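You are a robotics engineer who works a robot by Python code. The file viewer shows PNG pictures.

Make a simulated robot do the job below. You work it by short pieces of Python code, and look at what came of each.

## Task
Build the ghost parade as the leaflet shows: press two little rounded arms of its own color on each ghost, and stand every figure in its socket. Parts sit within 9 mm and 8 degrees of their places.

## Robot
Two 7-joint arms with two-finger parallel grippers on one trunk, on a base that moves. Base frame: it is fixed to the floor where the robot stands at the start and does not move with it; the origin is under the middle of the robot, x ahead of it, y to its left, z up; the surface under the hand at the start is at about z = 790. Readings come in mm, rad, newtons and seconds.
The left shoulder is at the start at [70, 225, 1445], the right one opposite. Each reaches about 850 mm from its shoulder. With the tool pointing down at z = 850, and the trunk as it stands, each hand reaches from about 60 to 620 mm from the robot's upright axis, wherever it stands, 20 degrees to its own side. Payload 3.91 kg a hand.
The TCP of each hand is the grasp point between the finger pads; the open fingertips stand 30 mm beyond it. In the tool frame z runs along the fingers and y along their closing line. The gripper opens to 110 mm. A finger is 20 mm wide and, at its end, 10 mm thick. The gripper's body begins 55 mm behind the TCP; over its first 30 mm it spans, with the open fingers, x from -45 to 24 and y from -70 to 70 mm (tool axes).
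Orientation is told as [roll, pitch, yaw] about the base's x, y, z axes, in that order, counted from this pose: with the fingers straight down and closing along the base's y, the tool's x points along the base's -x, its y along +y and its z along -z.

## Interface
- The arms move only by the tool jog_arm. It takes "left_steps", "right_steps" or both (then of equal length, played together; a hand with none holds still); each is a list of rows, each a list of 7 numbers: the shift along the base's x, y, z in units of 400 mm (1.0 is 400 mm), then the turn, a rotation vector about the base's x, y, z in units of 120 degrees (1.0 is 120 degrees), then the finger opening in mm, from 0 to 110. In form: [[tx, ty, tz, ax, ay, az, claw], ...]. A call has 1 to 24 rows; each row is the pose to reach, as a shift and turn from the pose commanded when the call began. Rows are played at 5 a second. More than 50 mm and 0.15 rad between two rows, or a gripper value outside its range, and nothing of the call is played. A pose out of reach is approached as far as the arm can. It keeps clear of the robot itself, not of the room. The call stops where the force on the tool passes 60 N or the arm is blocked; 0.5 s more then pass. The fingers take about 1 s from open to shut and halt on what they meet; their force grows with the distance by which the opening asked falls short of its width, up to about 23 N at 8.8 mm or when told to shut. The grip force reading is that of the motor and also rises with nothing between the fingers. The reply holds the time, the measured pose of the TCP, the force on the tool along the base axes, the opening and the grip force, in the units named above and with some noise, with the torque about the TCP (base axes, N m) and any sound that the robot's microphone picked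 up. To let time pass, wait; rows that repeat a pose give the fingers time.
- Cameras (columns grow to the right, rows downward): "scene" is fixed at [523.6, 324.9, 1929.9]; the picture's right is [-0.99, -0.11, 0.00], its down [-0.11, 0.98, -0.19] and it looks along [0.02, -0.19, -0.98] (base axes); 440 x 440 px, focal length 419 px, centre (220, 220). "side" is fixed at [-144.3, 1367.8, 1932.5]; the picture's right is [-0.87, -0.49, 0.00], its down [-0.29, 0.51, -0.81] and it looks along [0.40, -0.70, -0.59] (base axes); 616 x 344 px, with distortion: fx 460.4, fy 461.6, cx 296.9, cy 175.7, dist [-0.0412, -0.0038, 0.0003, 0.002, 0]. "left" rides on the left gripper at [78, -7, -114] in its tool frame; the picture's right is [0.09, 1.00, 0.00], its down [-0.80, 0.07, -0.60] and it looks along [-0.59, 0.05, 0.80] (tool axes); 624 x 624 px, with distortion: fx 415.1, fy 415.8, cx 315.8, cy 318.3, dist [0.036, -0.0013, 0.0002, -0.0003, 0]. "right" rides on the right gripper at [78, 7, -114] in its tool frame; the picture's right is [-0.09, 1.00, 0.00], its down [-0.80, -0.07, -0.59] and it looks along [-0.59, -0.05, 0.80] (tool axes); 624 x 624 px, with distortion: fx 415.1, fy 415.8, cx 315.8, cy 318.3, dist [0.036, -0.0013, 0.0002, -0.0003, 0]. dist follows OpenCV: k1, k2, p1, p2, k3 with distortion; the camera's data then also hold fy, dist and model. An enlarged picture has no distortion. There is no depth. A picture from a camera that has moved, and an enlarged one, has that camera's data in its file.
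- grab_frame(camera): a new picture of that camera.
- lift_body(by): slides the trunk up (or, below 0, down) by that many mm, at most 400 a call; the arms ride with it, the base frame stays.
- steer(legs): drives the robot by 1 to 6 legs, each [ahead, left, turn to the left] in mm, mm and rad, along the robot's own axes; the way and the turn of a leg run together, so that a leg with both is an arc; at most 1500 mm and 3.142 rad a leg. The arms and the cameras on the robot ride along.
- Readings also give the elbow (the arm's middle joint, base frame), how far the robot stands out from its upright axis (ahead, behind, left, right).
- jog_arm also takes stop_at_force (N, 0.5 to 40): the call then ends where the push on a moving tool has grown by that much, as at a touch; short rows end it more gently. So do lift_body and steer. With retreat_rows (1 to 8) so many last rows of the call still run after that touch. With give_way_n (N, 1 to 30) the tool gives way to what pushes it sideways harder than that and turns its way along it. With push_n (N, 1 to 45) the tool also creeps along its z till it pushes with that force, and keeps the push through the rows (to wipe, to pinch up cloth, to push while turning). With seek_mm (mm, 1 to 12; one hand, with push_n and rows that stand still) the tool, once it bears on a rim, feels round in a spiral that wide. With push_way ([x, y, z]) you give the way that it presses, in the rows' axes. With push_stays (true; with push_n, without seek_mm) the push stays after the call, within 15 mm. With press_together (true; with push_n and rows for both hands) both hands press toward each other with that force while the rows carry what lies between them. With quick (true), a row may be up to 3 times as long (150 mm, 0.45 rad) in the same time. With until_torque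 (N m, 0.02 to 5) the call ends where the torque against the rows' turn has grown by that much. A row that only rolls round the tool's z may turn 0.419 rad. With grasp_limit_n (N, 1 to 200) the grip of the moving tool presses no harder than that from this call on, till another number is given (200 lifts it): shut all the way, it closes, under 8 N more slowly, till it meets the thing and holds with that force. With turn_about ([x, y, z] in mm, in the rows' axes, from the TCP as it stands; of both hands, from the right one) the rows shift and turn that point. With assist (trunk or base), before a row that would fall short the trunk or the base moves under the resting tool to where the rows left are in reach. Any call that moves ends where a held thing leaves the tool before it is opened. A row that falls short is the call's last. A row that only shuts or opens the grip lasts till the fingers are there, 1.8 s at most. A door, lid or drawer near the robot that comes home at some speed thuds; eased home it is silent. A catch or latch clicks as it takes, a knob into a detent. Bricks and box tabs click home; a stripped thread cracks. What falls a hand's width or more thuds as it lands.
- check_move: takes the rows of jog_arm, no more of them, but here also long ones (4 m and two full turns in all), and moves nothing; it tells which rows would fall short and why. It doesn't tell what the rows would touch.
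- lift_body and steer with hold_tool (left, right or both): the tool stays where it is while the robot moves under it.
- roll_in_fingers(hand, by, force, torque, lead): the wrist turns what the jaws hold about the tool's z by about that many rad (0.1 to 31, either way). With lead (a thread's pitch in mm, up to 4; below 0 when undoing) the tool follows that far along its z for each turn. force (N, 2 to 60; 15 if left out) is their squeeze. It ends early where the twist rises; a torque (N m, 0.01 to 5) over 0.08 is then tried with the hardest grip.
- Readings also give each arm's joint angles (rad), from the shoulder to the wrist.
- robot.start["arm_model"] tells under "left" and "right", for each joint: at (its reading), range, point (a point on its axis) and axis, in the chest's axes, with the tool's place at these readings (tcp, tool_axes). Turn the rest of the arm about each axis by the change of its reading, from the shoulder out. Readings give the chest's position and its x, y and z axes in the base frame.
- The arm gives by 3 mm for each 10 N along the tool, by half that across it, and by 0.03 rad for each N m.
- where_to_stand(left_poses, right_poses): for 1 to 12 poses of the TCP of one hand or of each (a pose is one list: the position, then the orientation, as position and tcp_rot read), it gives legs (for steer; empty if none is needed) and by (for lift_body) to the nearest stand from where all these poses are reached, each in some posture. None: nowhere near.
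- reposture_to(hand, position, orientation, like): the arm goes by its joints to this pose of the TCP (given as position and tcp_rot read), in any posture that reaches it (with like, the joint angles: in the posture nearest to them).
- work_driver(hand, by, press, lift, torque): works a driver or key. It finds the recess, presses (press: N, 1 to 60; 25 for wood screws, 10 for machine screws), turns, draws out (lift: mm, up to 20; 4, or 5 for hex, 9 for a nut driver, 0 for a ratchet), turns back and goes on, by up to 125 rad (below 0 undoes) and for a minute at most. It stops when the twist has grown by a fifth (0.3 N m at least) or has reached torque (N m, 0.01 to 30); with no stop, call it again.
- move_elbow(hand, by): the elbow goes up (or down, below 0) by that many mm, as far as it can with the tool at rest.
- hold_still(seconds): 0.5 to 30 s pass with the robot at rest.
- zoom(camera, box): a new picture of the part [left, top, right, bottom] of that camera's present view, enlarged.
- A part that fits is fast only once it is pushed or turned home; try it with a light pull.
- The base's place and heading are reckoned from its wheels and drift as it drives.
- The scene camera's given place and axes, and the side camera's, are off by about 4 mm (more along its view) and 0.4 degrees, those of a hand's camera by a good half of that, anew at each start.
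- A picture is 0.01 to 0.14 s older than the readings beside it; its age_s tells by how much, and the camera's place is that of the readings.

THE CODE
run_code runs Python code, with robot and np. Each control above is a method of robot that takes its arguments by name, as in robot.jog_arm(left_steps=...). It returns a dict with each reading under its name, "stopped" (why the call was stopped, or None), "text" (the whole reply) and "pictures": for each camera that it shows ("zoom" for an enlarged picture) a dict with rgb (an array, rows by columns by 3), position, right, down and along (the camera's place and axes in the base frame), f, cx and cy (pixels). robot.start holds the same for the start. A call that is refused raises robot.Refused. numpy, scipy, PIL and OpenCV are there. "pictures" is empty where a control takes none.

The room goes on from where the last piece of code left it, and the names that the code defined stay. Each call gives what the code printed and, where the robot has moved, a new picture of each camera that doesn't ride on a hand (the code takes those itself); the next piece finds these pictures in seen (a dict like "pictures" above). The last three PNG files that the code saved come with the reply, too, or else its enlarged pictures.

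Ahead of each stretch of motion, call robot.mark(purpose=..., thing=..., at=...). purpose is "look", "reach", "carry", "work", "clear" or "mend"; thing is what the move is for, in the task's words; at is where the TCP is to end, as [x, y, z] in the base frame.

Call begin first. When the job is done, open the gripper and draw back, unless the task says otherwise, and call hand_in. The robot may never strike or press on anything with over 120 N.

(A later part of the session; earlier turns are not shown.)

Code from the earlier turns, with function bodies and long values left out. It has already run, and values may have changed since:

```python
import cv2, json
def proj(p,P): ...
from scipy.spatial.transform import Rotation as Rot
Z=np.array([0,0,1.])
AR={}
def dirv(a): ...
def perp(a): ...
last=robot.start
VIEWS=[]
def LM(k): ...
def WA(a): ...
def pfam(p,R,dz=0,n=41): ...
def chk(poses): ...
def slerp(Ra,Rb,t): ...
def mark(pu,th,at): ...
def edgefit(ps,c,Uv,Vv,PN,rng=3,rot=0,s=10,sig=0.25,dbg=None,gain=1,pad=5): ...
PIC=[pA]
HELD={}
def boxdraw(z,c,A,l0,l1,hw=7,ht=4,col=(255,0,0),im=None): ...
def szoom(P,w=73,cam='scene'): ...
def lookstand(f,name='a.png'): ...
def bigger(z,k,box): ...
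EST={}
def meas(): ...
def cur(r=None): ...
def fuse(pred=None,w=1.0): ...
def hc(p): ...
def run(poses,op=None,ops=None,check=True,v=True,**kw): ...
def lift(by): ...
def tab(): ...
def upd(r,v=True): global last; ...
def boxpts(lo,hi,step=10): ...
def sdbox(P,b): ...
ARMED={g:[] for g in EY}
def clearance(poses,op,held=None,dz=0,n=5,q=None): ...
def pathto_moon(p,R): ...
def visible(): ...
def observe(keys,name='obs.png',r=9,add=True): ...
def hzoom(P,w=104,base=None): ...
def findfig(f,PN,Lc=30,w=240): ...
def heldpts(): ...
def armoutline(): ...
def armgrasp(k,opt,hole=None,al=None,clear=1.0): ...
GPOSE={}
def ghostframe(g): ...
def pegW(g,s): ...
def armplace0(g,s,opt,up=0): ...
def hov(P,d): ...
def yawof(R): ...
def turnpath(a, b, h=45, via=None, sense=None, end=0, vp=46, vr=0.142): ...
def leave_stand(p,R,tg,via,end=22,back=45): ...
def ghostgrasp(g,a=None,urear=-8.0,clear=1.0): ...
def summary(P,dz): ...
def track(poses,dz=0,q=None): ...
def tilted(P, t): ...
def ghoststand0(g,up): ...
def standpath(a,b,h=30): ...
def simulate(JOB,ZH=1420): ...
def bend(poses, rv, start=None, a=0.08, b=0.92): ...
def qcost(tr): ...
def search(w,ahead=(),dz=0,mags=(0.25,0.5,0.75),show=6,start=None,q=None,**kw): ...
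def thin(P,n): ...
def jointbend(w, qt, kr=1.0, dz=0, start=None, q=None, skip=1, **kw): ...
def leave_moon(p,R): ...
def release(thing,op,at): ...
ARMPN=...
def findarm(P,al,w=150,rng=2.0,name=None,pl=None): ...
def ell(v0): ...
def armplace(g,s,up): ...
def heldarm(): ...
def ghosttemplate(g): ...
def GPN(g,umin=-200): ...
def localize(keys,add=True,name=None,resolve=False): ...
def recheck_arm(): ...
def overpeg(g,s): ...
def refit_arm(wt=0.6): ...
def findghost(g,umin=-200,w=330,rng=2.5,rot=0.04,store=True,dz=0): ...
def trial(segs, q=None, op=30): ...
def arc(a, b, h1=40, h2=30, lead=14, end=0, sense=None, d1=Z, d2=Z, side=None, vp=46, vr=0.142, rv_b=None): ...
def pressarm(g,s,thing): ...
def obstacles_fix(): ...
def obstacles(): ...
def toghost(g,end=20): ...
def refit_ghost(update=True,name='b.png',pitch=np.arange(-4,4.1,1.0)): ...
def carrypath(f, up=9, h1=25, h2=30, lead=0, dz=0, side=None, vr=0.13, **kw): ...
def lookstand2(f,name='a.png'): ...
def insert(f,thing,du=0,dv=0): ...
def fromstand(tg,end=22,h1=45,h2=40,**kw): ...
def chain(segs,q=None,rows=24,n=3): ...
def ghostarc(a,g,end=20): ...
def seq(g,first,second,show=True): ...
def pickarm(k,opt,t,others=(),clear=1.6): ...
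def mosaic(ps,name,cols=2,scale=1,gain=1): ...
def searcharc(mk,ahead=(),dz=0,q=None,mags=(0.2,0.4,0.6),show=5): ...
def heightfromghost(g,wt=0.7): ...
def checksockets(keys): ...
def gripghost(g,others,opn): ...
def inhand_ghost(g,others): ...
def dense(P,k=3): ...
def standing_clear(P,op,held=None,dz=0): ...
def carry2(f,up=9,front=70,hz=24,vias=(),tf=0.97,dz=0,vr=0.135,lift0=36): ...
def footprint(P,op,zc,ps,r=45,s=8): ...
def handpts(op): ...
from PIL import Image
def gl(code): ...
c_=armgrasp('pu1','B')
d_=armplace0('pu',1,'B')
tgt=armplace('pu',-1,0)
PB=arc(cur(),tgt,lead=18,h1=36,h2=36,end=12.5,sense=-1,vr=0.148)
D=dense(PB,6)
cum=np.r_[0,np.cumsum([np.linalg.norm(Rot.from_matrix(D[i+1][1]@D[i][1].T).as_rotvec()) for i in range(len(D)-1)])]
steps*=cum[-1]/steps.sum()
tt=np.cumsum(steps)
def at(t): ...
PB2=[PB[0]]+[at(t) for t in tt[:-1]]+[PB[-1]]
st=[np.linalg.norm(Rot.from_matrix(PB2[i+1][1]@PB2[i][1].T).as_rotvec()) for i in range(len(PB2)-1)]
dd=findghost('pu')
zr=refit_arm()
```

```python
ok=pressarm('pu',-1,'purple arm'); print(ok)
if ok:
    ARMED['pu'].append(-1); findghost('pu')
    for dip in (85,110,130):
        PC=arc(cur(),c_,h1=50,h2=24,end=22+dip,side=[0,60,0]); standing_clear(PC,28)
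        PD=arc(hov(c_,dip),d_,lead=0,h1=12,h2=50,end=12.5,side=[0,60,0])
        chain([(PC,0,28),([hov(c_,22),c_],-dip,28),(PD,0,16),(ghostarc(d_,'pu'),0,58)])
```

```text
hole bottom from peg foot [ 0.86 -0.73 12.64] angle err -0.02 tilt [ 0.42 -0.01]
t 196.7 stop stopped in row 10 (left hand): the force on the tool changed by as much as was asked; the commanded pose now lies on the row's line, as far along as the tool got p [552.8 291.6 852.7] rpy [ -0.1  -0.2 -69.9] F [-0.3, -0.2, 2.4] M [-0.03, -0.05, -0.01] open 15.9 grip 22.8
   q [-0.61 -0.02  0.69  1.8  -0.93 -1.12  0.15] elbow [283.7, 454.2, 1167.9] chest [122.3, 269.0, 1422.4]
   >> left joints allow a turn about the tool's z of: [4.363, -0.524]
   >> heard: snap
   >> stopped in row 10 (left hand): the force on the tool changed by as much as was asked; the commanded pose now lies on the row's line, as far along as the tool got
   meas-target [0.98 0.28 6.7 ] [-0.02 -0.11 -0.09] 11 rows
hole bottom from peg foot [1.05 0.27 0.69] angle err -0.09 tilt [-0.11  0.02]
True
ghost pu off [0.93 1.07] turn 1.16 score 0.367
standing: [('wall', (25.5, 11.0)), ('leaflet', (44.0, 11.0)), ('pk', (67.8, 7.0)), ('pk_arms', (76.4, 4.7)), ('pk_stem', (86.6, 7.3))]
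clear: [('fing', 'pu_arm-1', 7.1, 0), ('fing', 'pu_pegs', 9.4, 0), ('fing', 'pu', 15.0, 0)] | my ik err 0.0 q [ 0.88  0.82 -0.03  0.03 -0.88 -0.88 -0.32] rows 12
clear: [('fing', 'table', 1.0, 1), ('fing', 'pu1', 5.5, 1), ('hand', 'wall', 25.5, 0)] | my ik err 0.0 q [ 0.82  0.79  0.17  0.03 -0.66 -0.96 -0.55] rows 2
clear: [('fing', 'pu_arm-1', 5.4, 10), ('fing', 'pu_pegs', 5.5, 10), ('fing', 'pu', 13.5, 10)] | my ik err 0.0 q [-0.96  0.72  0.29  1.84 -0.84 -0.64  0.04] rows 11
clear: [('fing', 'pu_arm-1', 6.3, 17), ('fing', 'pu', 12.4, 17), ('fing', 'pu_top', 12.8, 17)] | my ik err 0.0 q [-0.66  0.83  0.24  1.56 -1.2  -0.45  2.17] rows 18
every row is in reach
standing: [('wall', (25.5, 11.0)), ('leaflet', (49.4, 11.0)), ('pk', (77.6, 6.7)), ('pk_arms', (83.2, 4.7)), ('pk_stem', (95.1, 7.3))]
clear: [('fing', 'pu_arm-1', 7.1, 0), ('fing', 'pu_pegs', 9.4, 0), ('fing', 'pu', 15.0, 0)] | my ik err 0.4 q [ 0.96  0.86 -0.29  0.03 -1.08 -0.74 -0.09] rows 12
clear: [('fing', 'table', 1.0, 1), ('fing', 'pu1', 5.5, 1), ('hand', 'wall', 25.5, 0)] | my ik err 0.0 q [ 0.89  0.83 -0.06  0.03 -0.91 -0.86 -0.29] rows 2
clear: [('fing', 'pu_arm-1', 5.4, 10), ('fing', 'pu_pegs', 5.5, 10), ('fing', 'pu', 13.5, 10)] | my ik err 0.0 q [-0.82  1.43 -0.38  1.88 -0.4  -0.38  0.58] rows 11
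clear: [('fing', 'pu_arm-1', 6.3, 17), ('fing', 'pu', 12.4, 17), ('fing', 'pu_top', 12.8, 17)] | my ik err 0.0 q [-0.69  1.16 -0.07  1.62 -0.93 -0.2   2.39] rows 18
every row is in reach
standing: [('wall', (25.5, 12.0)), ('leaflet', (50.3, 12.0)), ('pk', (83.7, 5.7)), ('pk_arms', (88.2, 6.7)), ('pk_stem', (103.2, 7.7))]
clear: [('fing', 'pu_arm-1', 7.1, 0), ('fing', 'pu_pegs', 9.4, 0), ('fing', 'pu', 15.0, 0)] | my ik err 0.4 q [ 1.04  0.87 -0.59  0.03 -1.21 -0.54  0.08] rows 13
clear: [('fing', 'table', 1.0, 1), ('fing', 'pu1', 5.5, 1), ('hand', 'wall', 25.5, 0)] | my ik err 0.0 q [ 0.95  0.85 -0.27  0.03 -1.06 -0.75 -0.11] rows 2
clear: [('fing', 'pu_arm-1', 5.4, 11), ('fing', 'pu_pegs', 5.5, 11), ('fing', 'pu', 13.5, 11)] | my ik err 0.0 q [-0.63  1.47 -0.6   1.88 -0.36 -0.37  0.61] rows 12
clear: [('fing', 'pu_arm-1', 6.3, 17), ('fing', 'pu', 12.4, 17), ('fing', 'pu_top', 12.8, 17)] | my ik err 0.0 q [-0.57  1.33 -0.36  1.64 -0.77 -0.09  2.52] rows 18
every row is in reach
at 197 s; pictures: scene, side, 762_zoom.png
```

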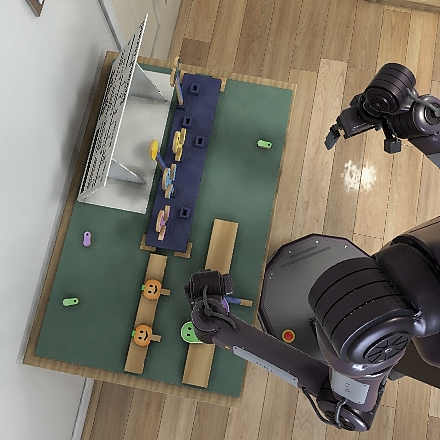

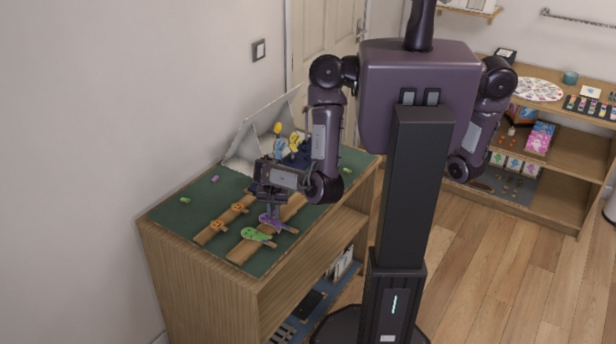

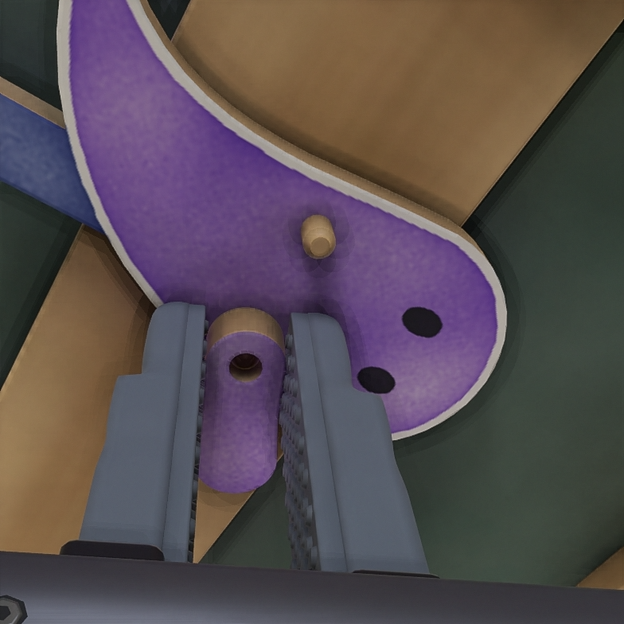

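```python
for dip in (60,85,130,180):
    print('dip',dip); pfam(*c_,dz=-dip)
print([ (j['range']) for j in robot.start['arm_model']['left']['joints']] if 'joints' in robot.start['arm_model']['left'] else robot.start['arm_model']['left'].keys())
```

```text
dip 60
   [ 0.75  0.62  0.7   0.2   0.25 -1.1  -1.5 ] [ 592.  243. 1198.] 0.16
   [ 0.82  0.66  0.67  0.05  0.24 -1.04 -1.5 ] [ 605.  243. 1218.] 0.02
   [ 0.68  0.6   0.67  0.28  0.1  -1.15 -1.35] [ 585.  250. 1186.] 0.25
   [ 0.66  0.62  0.62  0.29 -0.04 -1.16 -1.2 ] [ 586.  256. 1185.] 0.26
   [ 0.67  0.66  0.56  0.24 -0.19 -1.13 -1.05] [ 592.  261. 1191.] 0.21
   [ 0.97  0.75 -2.55  0.2  -0.24  0.92  1.65] [ 606.  243. 1220.] 0.02
   [ 0.87  0.7  -2.5   0.04 -0.24  0.99  1.65] [ 592.  243. 1197.] 0.01
dip 85
   [ 0.86  0.6   0.84  0.18  0.68 -1.04 -1.95] [ 599.  227. 1191.] 0.14
   [ 0.91  0.65  0.85  0.06  0.67 -0.97 -1.95] [ 609.  232. 1207.] 0.03
   [ 0.73  0.54  0.78  0.38  0.55 -1.19 -1.8 ] [ 579.  230. 1161.] 0.34
   [ 0.66  0.52  0.74  0.47  0.41 -1.25 -1.65] [ 571.  238. 1147.] 0.43
   [ 0.61  0.52  0.72  0.52  0.26 -1.29 -1.5 ] [ 566.  246. 1139.] 0.48
   [ 0.58  0.53  0.71  0.55  0.11 -1.31 -1.35] [ 565.  254. 1135.] 0.51
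   [ 0.55  0.55  0.69  0.55 -0.05 -1.31 -1.2 ] [ 566.  262. 1134.] 0.51
   [ 0.54  0.58  0.66  0.53 -0.2  -1.3  -1.05] [ 570.  268. 1137.] 0.5
   [ 0.55  0.62  0.62  0.49 -0.35 -1.27 -0.9 ] [ 577.  274. 1143.] 0.45
   [ 0.57  0.67  0.55  0.42 -0.49 -1.22 -0.75] [ 586.  278. 1154.] 0.38
   [ 0.64  0.73  0.41  0.29 -0.63 -1.12 -0.6 ] [ 600.  278. 1174.] 0.25
   [ 1.03  0.76 -2.28  0.2  -0.67  0.83  1.2 ] [ 611.  234. 1210.] 0.17
   [ 1.13  0.83 -2.42  0.38 -0.54  0.79  1.35] [ 624.  244. 1233.] 0.15
   [ 1.18  0.85 -2.56  0.47 -0.4   0.8   1.5 ] [ 629.  247. 1244.] 0.0
dip 130
   [ 0.87  0.53  0.85  0.39  0.99 -1.13 -2.25] [ 588.  210. 1140.] 0.35
   [ 0.76  0.5   0.76  0.51  0.87 -1.27 -2.1 ] [ 575.  217. 1118.] 0.48
   [ 0.69  0.49  0.72  0.6   0.74 -1.36 -1.95] [ 566.  226. 1102.] 0.57
   [ 0.63  0.48  0.7   0.68  0.59 -1.41 -1.8 ] [ 560.  235. 1091.] 0.59
   [ 0.58  0.48  0.7   0.73  0.44 -1.45 -1.65] [ 555.  244. 1083.] 0.56
   [ 0.54  0.49  0.7   0.76  0.28 -1.47 -1.5 ] [ 552.  251. 1078.] 0.54
   [ 0.51  0.5   0.72  0.78  0.11 -1.48 -1.35] [ 551.  258. 1076.] 0.53
   [ 0.5   0.51  0.73  0.78 -0.05 -1.48 -1.2 ] [ 552.  264. 1075.] 0.53
   [ 0.49  0.53  0.73  0.77 -0.22 -1.47 -1.05] [ 556.  270. 1077.] 0.53
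   [ 0.49  0.56  0.73  0.74 -0.38 -1.46 -0.9 ] [ 561.  276. 1081.] 0.55
   [ 0.49  0.6   0.71  0.7  -0.53 -1.43 -0.75] [ 568.  281. 1088.] 0.58
   [ 0.51  0.65  0.66  0.63 -0.68 -1.38 -0.6 ] [ 577.  287. 1097.] 0.6
   [ 0.54  0.7   0.58  0.55 -0.82 -1.31 -0.45] [ 589.  291. 1111.] 0.52
   [ 0.6   0.77  0.42  0.44 -0.94 -1.19 -0.3 ] [ 603.  293. 1130.] 0.41
   [ 0.73  0.85  0.11  0.27 -1.05 -0.98 -0.15] [ 619.  285. 1160.] 0.24
   [ 1.11  0.79 -1.92  0.15 -1.07  0.58  0.75] [ 619.  228. 1187.] 0.11
   [ 1.09  0.75 -1.97  0.07 -1.07  0.65  0.75] [ 613.  219. 1179.] 0.04
   [ 1.19  0.91 -2.02  0.4  -0.98  0.56  0.9 ] [ 634.  254. 1210.] 0.36
   [ 1.26  0.94 -2.21  0.52 -0.86  0.61  1.05] [ 639.  261. 1224.] 0.36
   [ 1.35  0.95 -2.4   0.61 -0.73  0.66  1.2 ] [ 642.  264. 1237.] 0.17
   [1.17 0.77 2.54 0.26 1.05 0.54 3.  ] [ 628.  247. 1197.] 0.0
dip 180
   [ 1.27  0.65  1.83  0.36  1.32 -0.02 -3.  ] [ 624.  211. 1169.] 0.0
   [ 1.2   0.64  1.55  0.29  1.35 -0.32 -2.85] [ 621.  211. 1160.] 0.12
   [ 1.11  0.59  1.18  0.32  1.34 -0.72 -2.7 ] [ 611.  202. 1142.] 0.13
   [ 0.98  0.54  0.88  0.42  1.28 -1.08 -2.55] [ 597.  199. 1114.] 0.18
   [ 0.86  0.52  0.7   0.53  1.2  -1.31 -2.4 ] [ 586.  207. 1088.] 0.27
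   [ 0.76  0.52  0.62  0.63  1.08 -1.45 -2.25] [ 576.  218. 1068.] 0.38
   [ 0.68  0.51  0.59  0.72  0.95 -1.52 -2.1 ] [ 569.  229. 1054.] 0.48
   [ 0.62  0.5   0.6   0.8   0.8  -1.57 -1.95] [ 562.  238. 1043.] 0.44
   [ 0.57  0.5   0.61  0.86  0.64 -1.6  -1.8 ] [ 557.  246. 1034.] 0.41
   [ 0.54  0.49  0.64  0.9   0.47 -1.61 -1.65] [ 552.  252. 1028.] 0.39
   [ 0.51  0.49  0.67  0.93  0.3  -1.62 -1.5 ] [ 549.  257. 1024.] 0.38
   [ 0.49  0.49  0.71  0.95  0.12 -1.63 -1.35] [ 548.  261. 1022.] 0.38
   [ 0.49  0.5   0.74  0.95 -0.05 -1.63 -1.2 ] [ 548.  265. 1022.] 0.38
   [ 0.48  0.51  0.77  0.94 -0.23 -1.63 -1.05] [ 551.  268. 1023.] 0.38
   [ 0.49  0.53  0.79  0.91 -0.41 -1.62 -0.9 ] [ 555.  271. 1026.] 0.39
   [ 0.5   0.55  0.8   0.87 -0.58 -1.61 -0.75] [ 561.  274. 1032.] 0.4
   [ 0.51  0.59  0.79  0.82 -0.74 -1.58 -0.6 ] [ 569.  278. 1039.] 0.42
   [ 0.53  0.64  0.76  0.75 -0.89 -1.55 -0.45] [ 578.  283. 1049.] 0.46
   [ 0.56  0.69  0.7   0.67 -1.03 -1.48 -0.3 ] [ 590.  288. 1062.] 0.43
   [ 0.6   0.77  0.57  0.57 -1.16 -1.37 -0.15] [ 602.  294. 1079.] 0.31
   [ 0.67  0.85  0.33  0.46 -1.25 -1.18  0.  ] [ 616.  298. 1103.] 0.21
   [ 0.8   0.93 -0.1   0.35 -1.32 -0.87  0.15] [ 629.  294. 1132.] 0.15
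   [ 0.98  0.96 -0.66  0.29 -1.35 -0.47  0.3 ] [ 636.  280. 1155.] 0.12
   [ 1.09  0.98 -1.12  0.32 -1.33 -0.12  0.45] [ 639.  274. 1166.] 0.13
   [ 1.17  1.01 -1.46  0.42 -1.28  0.12  0.6 ] [ 642.  278. 1175.] 0.19
   [ 1.27  1.04 -1.77  0.54 -1.19  0.3   0.75] [ 645.  283. 1189.] 0.27
   [ 1.39  1.05 -2.06  0.64 -1.08  0.44  0.9 ] [ 648.  286. 1204.] 0.39
   [ 1.51  1.05 -2.33  0.73 -0.94  0.55  1.05] [ 649.  285. 1219.] 0.24
   [1.62 0.68 2.54 0.82 0.75 0.65 2.55] [ 630.  202. 1237.] 0.03
   [1.55 0.66 2.43 0.75 0.9  0.57 2.7 ] [ 628.  198. 1223.] 0.13
   [1.48 0.65 2.32 0.66 1.04 0.48 2.85] [ 626.  197. 1208.] 0.15
   [1.4  0.64 2.19 0.56 1.16 0.35 3.  ] [ 625.  200. 1193.] 0.0
dict_keys(['at', 'range', 'point', 'axis', 'slides', 'tcp', 'tool_axes'])
at 197 s; pictures: none, as the robot has not moved
```

```python
for dip in (100,130):
    PD=arc(hov(c_,dip),d_,lead=0,h1=12,h2=50,end=12.5,side=[0,60,0])
    print('dip',dip)
    res_=searcharc(lambda rv: arc(cur(),c_,h1=50,h2=24,end=22+dip,side=[0,60,0],rv_b=rv),ahead=[([hov(c_,22),c_],-dip),(PD,0)],mags=(0.15,0.3,0.45))
```

```text
dip 100
2.38 [0. 0. 0.] [ 0.92  0.84 -0.18  0.03 -1.   -0.8  -0.18] [-0.95  0.69  0.31  1.84 -0.86 -0.66  0.01] 12
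1.21 [-0.21 -0.21  0.  ] [ 0.73  0.84  0.13  0.25 -0.99 -0.99 -0.2 ] [-0.93  0.62  0.35  1.83 -0.89 -0.69 -0.05] 12
1.28 [ 0.   -0.15  0.  ] [ 0.76  0.84  0.08  0.22 -1.   -0.96 -0.19] [-0.93  0.64  0.33  1.84 -0.88 -0.68 -0.03] 12
1.4 [-0.32 -0.32  0.  ] [ 0.72  0.83  0.14  0.26 -0.99 -0.99 -0.21] [-0.92  0.61  0.35  1.83 -0.9  -0.7  -0.05] 13
1.53 [ 0.  -0.3  0. ] [ 0.61  0.78  0.37  0.39 -0.92 -1.15 -0.31] [-0.89  0.5   0.41  1.83 -0.95 -0.75 -0.14] 12
1.83 [-0.11 -0.11  0.  ] [ 0.9   0.85 -0.15  0.07 -1.01 -0.82 -0.17] [-0.95  0.69  0.31  1.84 -0.86 -0.66  0.01] 12
dip 130
3.12 [0. 0. 0.] [ 1.04  0.87 -0.59  0.03 -1.21 -0.54  0.08] [-0.63  1.47 -0.6   1.88 -0.36 -0.37  0.61] 13
1.62 [-0.32 -0.32  0.  ] [ 0.76  0.89  0.01  0.31 -1.18 -0.93 -0.  ] [-0.92  0.6   0.36  1.83 -0.9  -0.7  -0.06] 13
1.78 [-0.21 -0.21  0.  ] [ 0.83  0.9  -0.16  0.25 -1.2  -0.82  0.04] [-0.93  0.62  0.35  1.83 -0.89 -0.69 -0.04] 13
2.09 [ 0.21 -0.21  0.  ] [ 0.53  0.69  0.64  0.62 -0.9  -1.39 -0.4 ] [-0.64 -0.01  0.77  1.81 -1.06 -1.08 -0.67] 13
2.51 [ 0.32 -0.32  0.  ] [ 0.54  0.72  0.6   0.58 -0.95 -1.36 -0.34] [-0.64 -0.01  0.77  1.81 -1.06 -1.08 -0.67] 13
2.61 [0.3 0.  0. ] [ 0.51  0.65  0.69  0.68 -0.81 -1.44 -0.5 ] [-0.64 -0.01  0.77  1.81 -1.06 -1.08 -0.67] 13
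at 197 s; pictures: none, as the robot has not moved
```

```python
DIP=100
mk=lambda: arc(cur(),c_,h1=50,h2=24,end=22+DIP,side=[0,60,0],rv_b=[0,-0.3,0])
PC=mk(); m_=standing_clear(PC,28); q_=clearance(PC,28,n=8); 
clearance([hov(c_,22),c_],28,dz=-DIP,q=q_,n=8); chk(PC)
assert m_>20
HELD.clear(); release('purple arm',27,cur()[0]+14*Z)
mark('reach','purple arm',c_[0]); PC=mk(); r=run(PC,op=28)
```

```text
standing: [('wall', (25.5, 11.0)), ('leaflet', (48.9, 11.0)), ('pk', (60.4, 7.3)), ('pk_arms', (68.4, 6.7)), ('pk_stem', (80.2, 7.3))]
clear: [('fing', 'pu_arm-1', 7.1, 0), ('fing', 'pu_pegs', 9.4, 0), ('fing', 'pu', 15.0, 0), ('fing', 'pu_tail', 15.0, 0), ('fing', 'pu_stem', 15.0, 0), ('fing', 'pu_top', 15.1, 0), ('fing', 'rail1', 23.0, 0), ('hand', 'wall', 25.5, 11)] | my ik err 0.0 q [ 0.61  0.78  0.37  0.39 -0.92 -1.15 -0.31] rows 12
clear: [('fing', 'table', 1.0, 1), ('fing', 'pu1', 5.5, 1), ('hand', 'wall', 25.5, 0), ('hand', 'leaflet', 35.3, 0), ('link', 'wall', 38.7, 1), ('link', 'leaflet', 42.0, 1), ('fing', 'wall', 68.2, 0), ('fing', 'leaflet', 71.1, 0)] | my ik err 0.0 q [ 0.65  0.77  0.34  0.3  -0.78 -1.1  -0.44] rows 2
every row is in reach
released 26.4 [0.2, 1.4, 2.5] 197.4
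t 200.8 stop None p [896.4 176.7 954.2] rpy [  0.1  -0.2 -85. ] F [-0.1, 0.8, -0.5] M [0.0, 0.04, 0.0] open 28.4 grip 0.0
   q [ 0.52  0.74  0.51  0.53 -0.95 -1.23 -0.3 ] elbow [593.9, 299.4, 1244.9] chest [125.2, 268.4, 1421.7]
   >> left joints allow a turn about the tool's z of: [2.967, -5.411]
   meas-target [-1.57  0.04 -0.19] [-0.31 -0.17  0.24] 12 rows
at 201 s; pictures: scene, side
```

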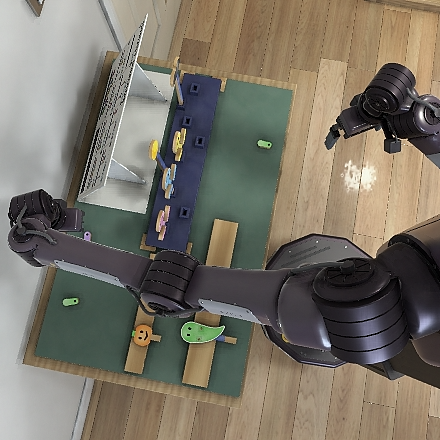

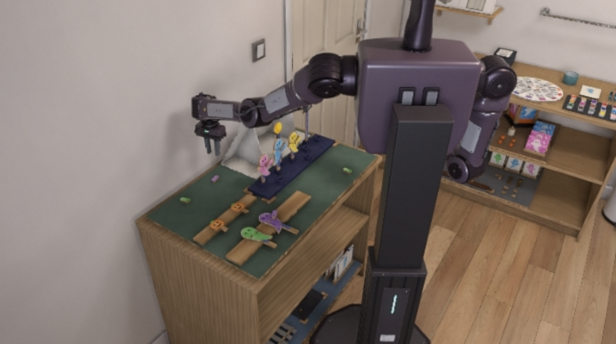

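```python
fuse(); clearance([hov(c_,22),c_],28,dz=-DIP,n=8)
im=PIC[0]['rgb'].copy(); h_=hc(PIC[0]); O=obstacles()
for k in('leaflet','prop0'):
    c0,A,hs=O[k]
    for sx in(-1,1):
        for sy in (-1,1):
            for sz in(-1,1):
                for t in np.linspace(-1,1,15):
                    for v in ([t,sy,sz],[sx,t,sz],[sx,sy,t]):
                        X=c0+A@(np.array(v)*hs)
                        if (X-h_['position'])@h_['along']>20:
                            u,v_=proj(h_,X)
                            if 0<u<624 and 0<v_<624: cv2.circle(im,(int(u),int(v_)),1,(255,0,0),-1)
Image.fromarray(im).save('h.png')
```

```text
clear: [('fing', 'table', 1.0, 1), ('fing', 'pu1', 5.5, 1), ('hand', 'wall', 25.5, 0), ('hand', 'leaflet', 35.3, 0), ('link', 'wall', 38.7, 1), ('link', 'leaflet', 42.0, 1), ('fing', 'wall', 68.2, 0), ('fing', 'leaflet', 71.1, 0)] | my ik err 0.0 q [ 0.59  0.74  0.42  0.39 -0.78 -1.16 -0.45] rows 2
at 201 s; pictures: h.png
```

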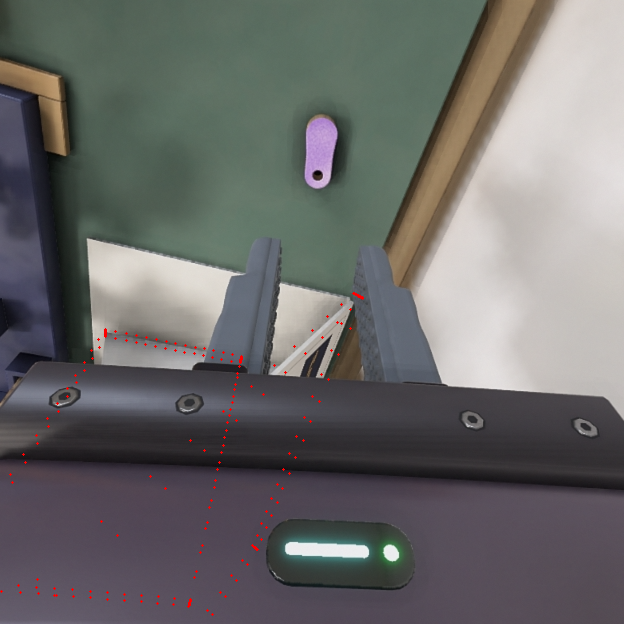

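```python
r=lift(-DIP); fuse(); print(visible()); localize(['pu1'],add=True); Q,al,dd,_=findarm(LM('pu1'),WA(AR['pu1'][1])); chk([armgrasp('pu1','B',Q,al,1.6)])
Image.fromarray(PIC[0]['rgb']).save('h.png')
```

```text
t 202.6 stop None p [896.6 177.  857. ] rpy [  0.1  -0.2 -84.9] F [0.5, -0.5, -0.4] M [0.0, 0.01, 0.02] open 28.4 grip 0.2
   q [ 0.52  0.73  0.52  0.55 -0.95 -1.24 -0.3 ] elbow [594.6, 296.3, 1140.1] chest [126.1, 268.6, 1322.1]
[('pk2', [405.0, 28.0]), ('pu1', [322.0, 253.0])]
pu1 off [-0.66  0.71  0.  ] area 24.8
localize [ 0.6  -0.52  0.33] [-0.01 -0.01  0.  ] rms 0.14
arm off [ 0.21 -0.63] turn -0.19 score 0.439
every row is in reach
at 203 s; pictures: scene, side, h.png
```

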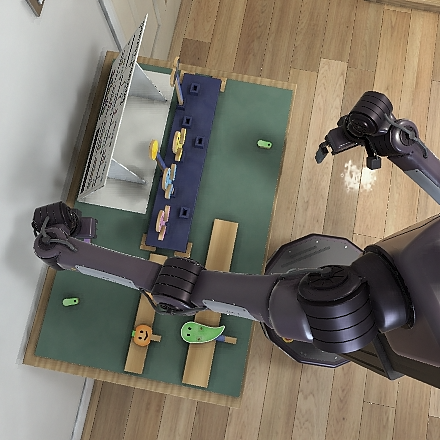

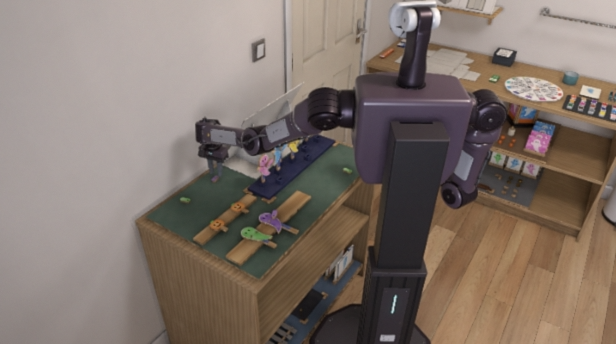

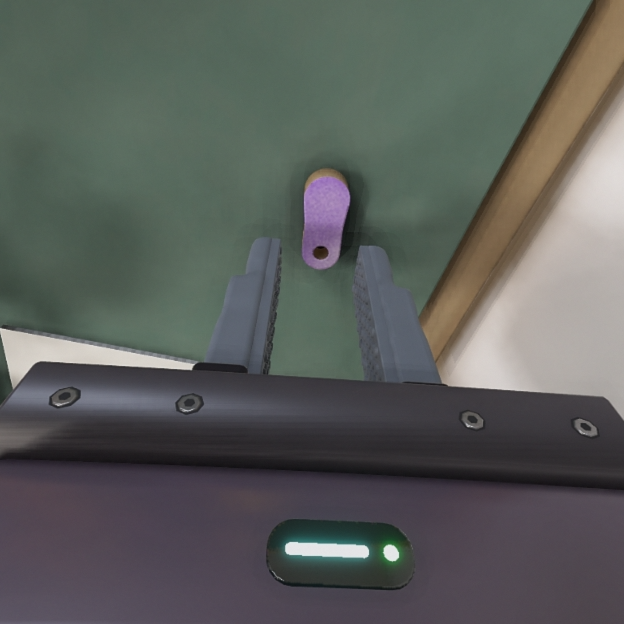

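```python
VIEWS.pop(); fuse()
def heightfromarm(k,wt=0.6):
    Q,al,_,zr=findarm(LM(k),WA(AR[k][1])); z=hc(zr); rd=(Q-z['position']); rd/=abs(rd[2]); dzs=np.array([-2.4,-1.6,-0.8,0,0.8,1.6,2.4]); sc=[]
    for dz in dzs: sc.append(edgefit([z],Q+dz*rd,dirv(al),perp(al),ARMPN,rng=0.5,rot=0.01,s=14,sig=0.15,pad=0)[2])
    i=int(np.clip(np.argmax(sc),1,5)); k_=np.polyfit(dzs[i-1:i+2],sc[i-1:i+2],2); dz=float(np.clip(-k_[1]/2/k_[0],-2.5,2.5)) if k_[0]<0 else 0.
    print('height from arm',round(dz,2),np.round(sc,3)); EST['p'][2]+=wt*dz
heightfromarm('pu1'); heightfromarm('pu1')
print(cur()[0],meas()[0])
```

```text
arm off [-0.43  0.06] turn -0.18 score 0.444
height from arm -0.44 [0.4  0.43 0.45 0.44 0.43 0.41 0.39]
arm off [-0.47  0.2 ] turn -0.18 score 0.446
height from arm -0.15 [0.39 0.42 0.44 0.45 0.43 0.41 0.39]
[896.36 177.24 855.13] [896.36 177.24 855.49]
at 203 s; pictures: 780_zoom.png, 781_zoom.png
```

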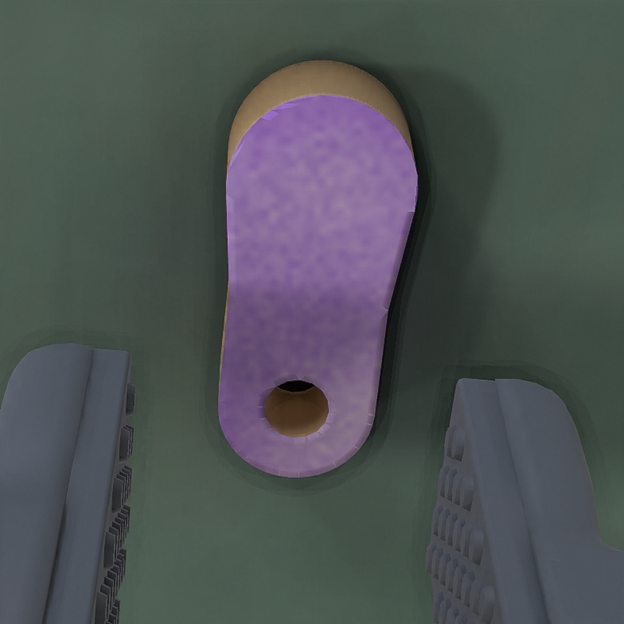

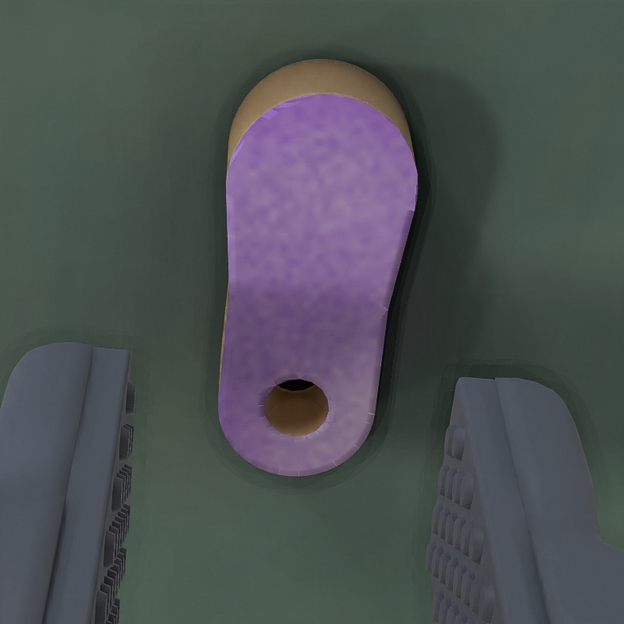

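```python
pickarm('pu1','B',0); refit_arm()
tgt=armplace('pu',1,0)
PD=arc(hov(cur(),DIP),tgt,lead=0,h1=8,h2=50,end=12.5,side=[0,60,0]); standing_clear(PD,16,heldarm())
chain([(PD,DIP,16),(ghostarc(tgt,'pu'),DIP,58)])
```

```text
arm off [-0.48  0.23] turn -0.18 score 0.446
from [-1.39 -0.15 22.09]
t 204.7 stop None p [899.3 176.8 832.3] rpy [ -0.2   0.3 -85.5] F [-0.5, 0.2, 0.3] M [0.01, -0.01, -0.03] open 15.2 grip 23.1
   q [ 0.56  0.74  0.45  0.43 -0.81 -1.18 -0.43] elbow [595.5, 288.3, 1150.0] chest [126.3, 268.4, 1322.1]
   >> left joints allow a turn about the tool's z of: [2.793, -5.236]
   meas-target [ 1.13 -0.76 -0.72] [ 0.26  0.19 -0.08] 6 rows
arm off [0.21 0.42] turn -1.49 score 0.344
hole top in tool [-1.3  -0.15 21.31] dir [1.   0.03 0.  ]
in hand: depth 1.5 shift [-0.03  0.02 -0.03] score 0.363 e [-0.79 -0.23 20.42]
standing: [('wall', (34.3, 0.0)), ('leaflet', (45.1, 0.0)), ('pk', (76.8, 2.3)), ('pk_arms', (83.7, 2.7)), ('pk_stem', (95.4, 2.0))]
clear: [('fing', 'pu_pegs', 5.0, 10), ('fing', 'pu_arm-1', 5.3, 10), ('fing', 'pu', 12.9, 10)] | my ik err 34.5 q [-0.65 -0.01  0.76  1.82 -1.05 -1.08 -0.62] rows 11
clear: [('fing', 'pu_arm-1', 6.3, 17), ('fing', 'pu', 12.4, 17), ('fing', 'pu_top', 12.8, 17)] | my ik err 13.9 q [-0.67  0.8   0.26  1.57 -1.21 -0.47  2.16] rows 18
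every row is in reach
at 205 s; pictures: scene, side, b.png
```

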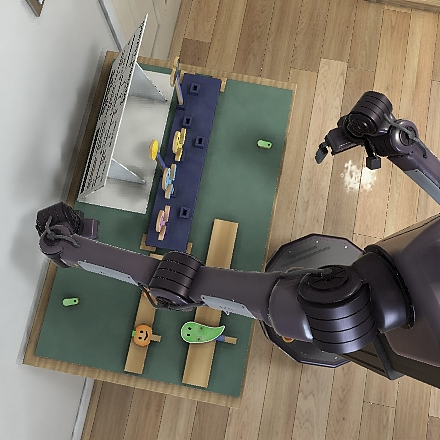

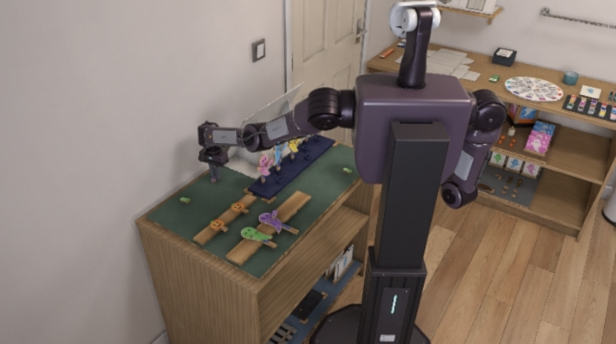

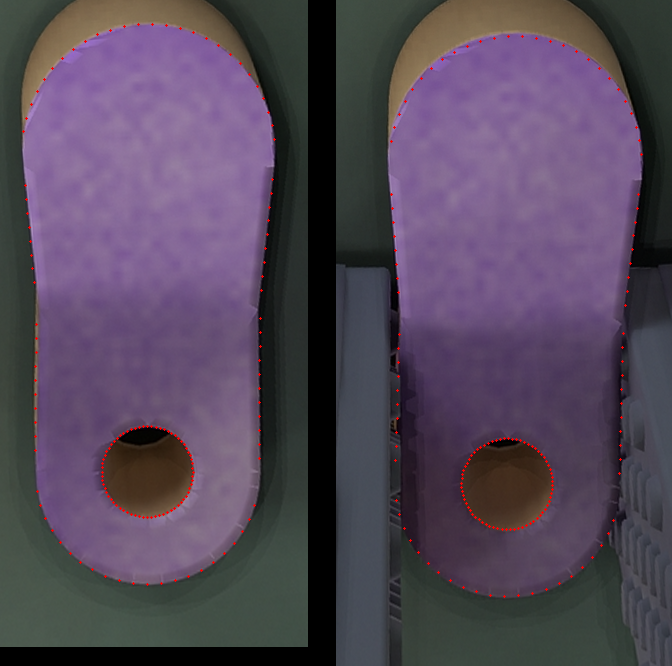

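```python
mark('carry','purple arm',tgt[0]+12.5*Z); r=lift(DIP)
GA=ghostarc(tgt,'pu')
res_=searcharc(lambda rv: arc(cur(),tgt,lead=0,h1=8,h2=50,end=12.5,side=[0,60,0],rv_b=rv),ahead=[(GA,0)],mags=(0.15,0.3,0.45))
for P in res_[:3]:
    standing_clear(P,16,heldarm()); clearance(P,16,heldarm(),n=5); chk(P)
```

```text
t 206.5 stop None p [898.4 177.5 931.9] rpy [ -0.2   0.3 -85.5] F [-0.1, 0.7, 0.1] M [0.0, -0.01, 0.01] open 15.2 grip 22.7
   q [ 0.56  0.73  0.45  0.44 -0.81 -1.18 -0.43] elbow [595.1, 288.7, 1246.0] chest [126.0, 266.8, 1421.5]
12.96 [0. 0. 0.] [-0.65 -0.01  0.77  1.82 -1.06 -1.08 -0.62] [-0.68  0.81  0.27  1.58 -1.21 -0.47  2.16] 11
1.05 [ 0.32 -0.32  0.  ] [-0.88  0.44  0.45  1.84 -0.96 -0.79 -0.14] [-0.68  0.82  0.25  1.58 -1.2  -0.45  2.17] 12
1.1 [ 0.  -0.3  0. ] [-0.83  0.33  0.52  1.83 -1.01 -0.85 -0.24] [-0.68  0.82  0.25  1.58 -1.2  -0.45  2.17] 11
1.2 [ 0.21 -0.21  0.  ] [-0.81  0.29  0.54  1.83 -1.02 -0.88 -0.28] [-0.68  0.82  0.26  1.58 -1.2  -0.46  2.17] 11
1.33 [ 0.   -0.45  0.  ] [-0.83  0.32  0.52  1.83 -1.01 -0.86 -0.25] [-0.68  0.82  0.25  1.58 -1.2  -0.45  2.17] 12
1.35 [-0.11 -0.11  0.  ] [-0.78  0.23  0.59  1.82 -1.04 -0.92 -0.34] [-0.68  0.81  0.26  1.58 -1.2  -0.46  2.16] 11
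standing: [('wall', (34.8, 0.0)), ('leaflet', (42.7, 0.0)), ('pk', (55.1, 3.7)), ('pk_arms', (56.8, 4.0)), ('pk_stem', (75.5, 3.7))]
clear: [('held', 'pu_pegs', 4.5, 11), ('fing', 'pu_pegs', 5.0, 11), ('fing', 'pu_arm-1', 5.3, 11), ('held', 'pu_arm-1', 6.0, 11), ('held', 'pu', 12.5, 11)] | my ik err 0.0 q [-0.88  0.44  0.45  1.84 -0.96 -0.79 -0.14] rows 12
every row is in reach
standing: [('wall', (35.7, 0.0)), ('leaflet', (44.2, 0.0)), ('pk', (68.1, 2.3)), ('pk_arms', (69.2, 2.7)), ('pk_stem', (87.6, 2.0))]
clear: [('held', 'pu_pegs', 4.5, 10), ('fing', 'pu_pegs', 5.0, 10), ('fing', 'pu_arm-1', 5.3, 10), ('held', 'pu_arm-1', 6.0, 10), ('held', 'pu', 12.5, 10)] | my ik err 0.0 q [-0.83  0.33  0.52  1.83 -1.01 -0.85 -0.24] rows 11
every row is in reach
standing: [('wall', (35.2, 0.0)), ('leaflet', (43.5, 0.0)), ('pk', (64.6, 2.3)), ('pk_arms', (64.7, 3.7)), ('pk_stem', (84.5, 2.3))]
clear: [('held', 'pu_pegs', 4.5, 10), ('fing', 'pu_pegs', 5.0, 10), ('fing', 'pu_arm-1', 5.3, 10), ('held', 'pu_arm-1', 6.0, 10), ('held', 'pu', 12.5, 10)] | my ik err 0.0 q [-0.81  0.29  0.54  1.83 -1.02 -0.88 -0.28] rows 11
every row is in reach
at 206 s; pictures: scene, side
```

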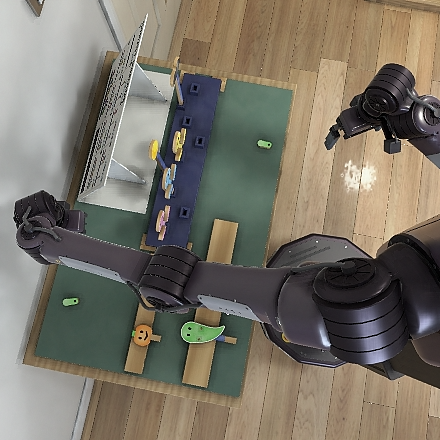

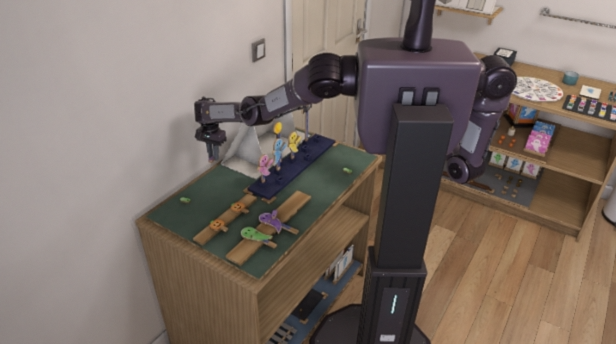

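```python
r=run(res_[1]); fuse(); print(visible()); Image.fromarray(PIC[0]['rgb']).save('h.png')
```

```text
t 209.7 stop None p [556.4 322.8 865.5] rpy [   0.1    0.2 -118. ] F [-0.2, 0.2, 0.3] M [-0.02, 0.0, -0.03] open 15.2 grip 22.9
   q [-0.81  0.29  0.55  1.83 -1.02 -0.88 -0.29] elbow [347.5, 527.8, 1214.2] chest [123.5, 270.2, 1422.1]
   >> left joints allow a turn about the tool's z of: [3.491, -1.571]
   meas-target [1.48 1.57 0.71] [-0.04 -0.19 -0.04] 11 rows
[('ye2', [502.0, 234.0]), ('epuL', [385.0, 250.0]), ('epuR', [392.0, 281.0]), ('epkL', [400.0, 364.0])]
at 210 s; pictures: scene, side, h.png
```

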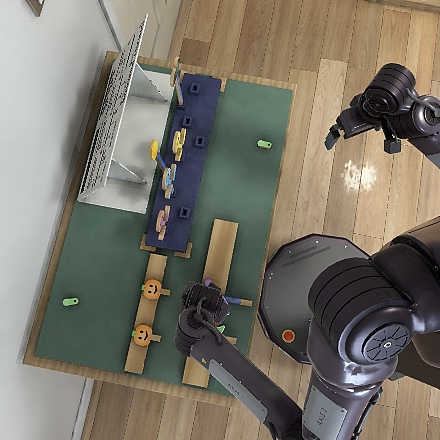

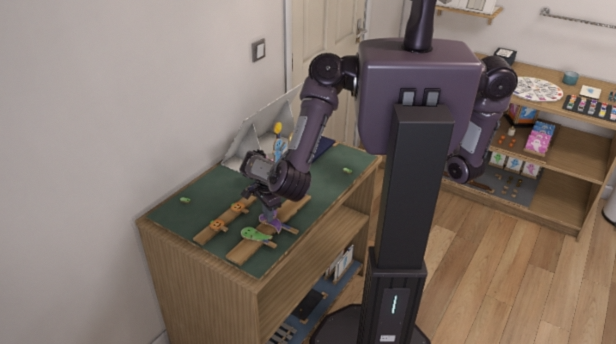

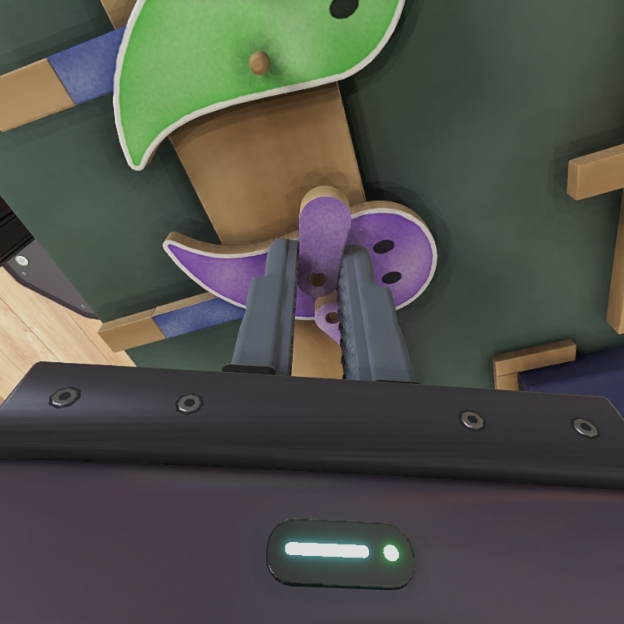

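```python
print(GPOSE['pu'])
findghost('pu'); heightfromghost('pu'); findghost('pu'); heightfromghost('pu'); dd=findghost('pu'); zr=refit_arm(); zr=refit_arm(); overpeg('pu',1)
print(GPOSE['pu'],cur()[0]-meas()[0]); mosaic([dd,zr['rgb']],'a.png')
```

```text
(array([582.19, 304.87, 821.53]), np.float64(-0.0781056213149116))
ghost pu off [-0.56  0.15] turn -0.06 score 0.358
height from outline -0.58 [0.34 0.37 0.36 0.32 0.3 ]
ghost pu off [0.02 0.23] turn -0.06 score 0.368
height from outline -0.17 [0.32 0.36 0.37 0.34 0.31]
ghost pu off [-0.    0.06] turn -0.02 score 0.368
in hand: depth 0.26 shift [ 0.04 -0.04  0.26] score 0.282 e [-0.65 -0.2  20.26]
in hand: depth 0.12 shift [-0.01  0.02 -0.04] score 0.281 e [-0.62 -0.22 20.18]
hole bottom from peg foot [ 2.17  1.19 12.91] angle err 0.32 tilt [-0.19  0.04]
(array([581.64, 305.31, 821.53]), np.float64(-0.0806780965501465)) [ 0.    0.   -0.53]
at 210 s; pictures: a.png
```

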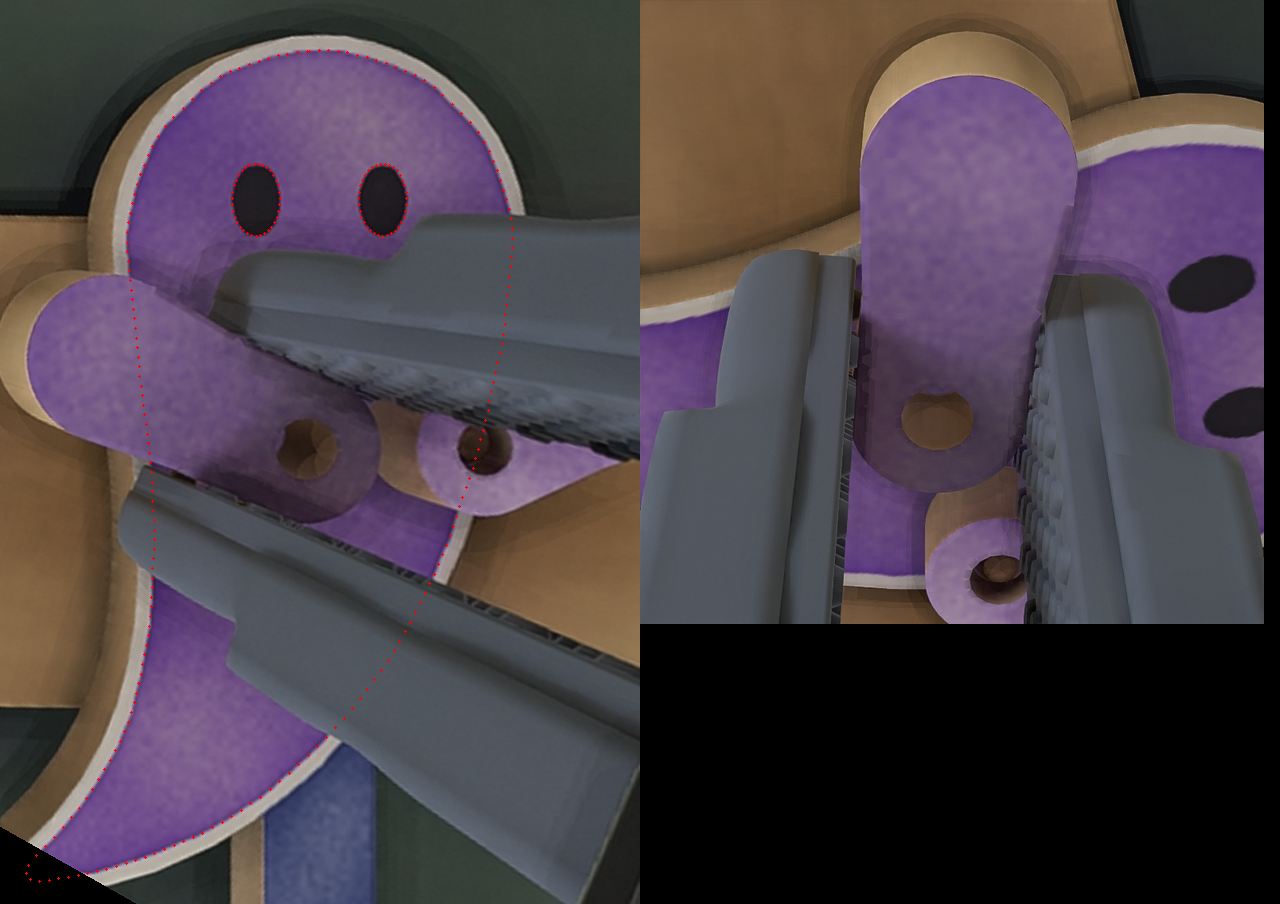

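```python
def pressarm(g,s,thing):
    o=overpeg(g,s); mark('work',thing,armplace(g,s,0)[0])
    zs=[z for z in(12,10.3,9,7.5,6,4,2,0,-1.5,-3,-4.5,-6) if z<o[2]-(1 if np.linalg.norm(o[:2])<1.5 else 0.2)]
    r=run([armplace(g,s,z) for z in zs],stop_at_force=7); overpeg(g,s)
    return 'snap' in r['text']
ok=pressarm('pu',1,'purple arm'); print(ok)
if ok:
    ARMED['pu'].append(1); findghost('pu')
    P_=toghost('pu'); standing_clear(P_,60); clearance(P_,60); chk(P_)
```

```text
hole bottom from peg foot [ 2.17  1.19 12.91] angle err 0.32 tilt [-0.19  0.04]
t 212.6 stop stopped in row 12 (left hand): the force on the tool changed by as much as was asked; the commanded pose now lies on the row's line, as far along as the tool got p [554.  320.4 853. ] rpy [  -0.2   -0.1 -118.1] F [0.6, -0.1, 0.5] M [0.01, -0.04, -0.03] open 15.2 grip 23.4
   q [-0.8   0.29  0.52  1.79 -0.96 -0.87 -0.33] elbow [352.4, 522.9, 1213.6] chest [123.1, 270.2, 1422.1]
   >> left joints allow a turn about the tool's z of: [3.491, -1.396]
   >> stopped in row 12 (left hand): the force on the tool changed by as much as was asked; the commanded pose now lies on the row's line, as far along as the tool got
   meas-target [-0.31 -1.44  6.95] [-0.12  0.19  0.26] 12 rows
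hole bottom from peg foot [-0.41 -1.5   0.95] angle err 0.26 tilt [0.19 0.12]
False
at 213 s; pictures: scene, side
```

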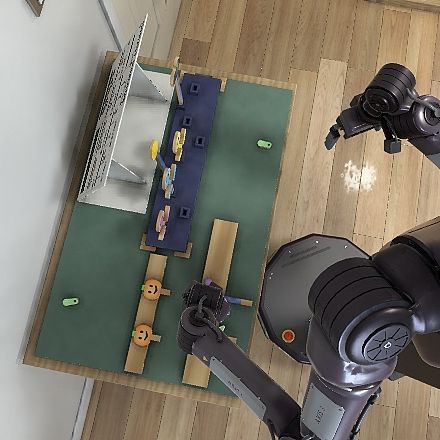

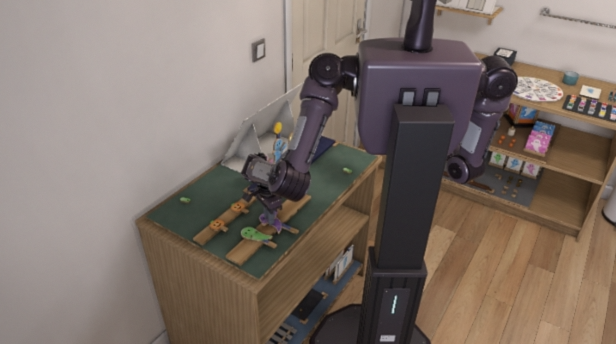

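```python
print(last['text'][-900:])
dd=findghost('pu',store=False); zr=refit_arm(); overpeg('pu',1)
mosaic([dd,zr['rgb']],'a.png')
```

```text
rce: 23.4
left_joint angles: [-0.801, 0.291, 0.515, 1.791, -0.963, -0.871, -0.325]
left_elbow: [352.4, 522.9, 1213.6]
right_position: [259.6, -79.5, 1057.9]
right_tcp_rot: [-0.001, 0.002, -1.096]
right_contact_force: [0.2, 1.0, 0.7]
right_moment: [0.0, 0.04, 0.0]
right_opening: 110.0
right_grip_force: 0.1
right_joint angles: [-0.002, 0.007, -0.56, 1.988, 0.014, -1.984, 0.548]
right_elbow: [-33.8, 95.3, 1118.9]
left joints allow a turn about the tool's z of: [3.491, -1.396]
trunk travel left (down, up): [-917.0, 23.0]
robot x, y, heading: [120.8, 269.5, -1.101]
stands out: [425.0, 265.0, 504.0, 288.0]
chest position: [123.1, 270.2, 1422.1]
chest axes: [[0.4565, -0.8897, -0.0013], [0.8897, 0.4565, -0.0013], [0.0017, -0.0006, 1.0]]
stopped in row 12 (left hand): the force on the tool changed by as much as was asked; the commanded pose now lies on the row's line, as far along as the tool got
ghost pu off [-0.23 -1.83] turn 0.34 score 0.304
in hand: depth 0.1 shift [ 0.02 -0.01  0.06] score 0.366 e [-0.56 -0.22 20.13]
hole bottom from peg foot [-0.38 -1.45  1.01] angle err 0.32 tilt [0.19 0.12]
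at 213 s; pictures: a.png
```

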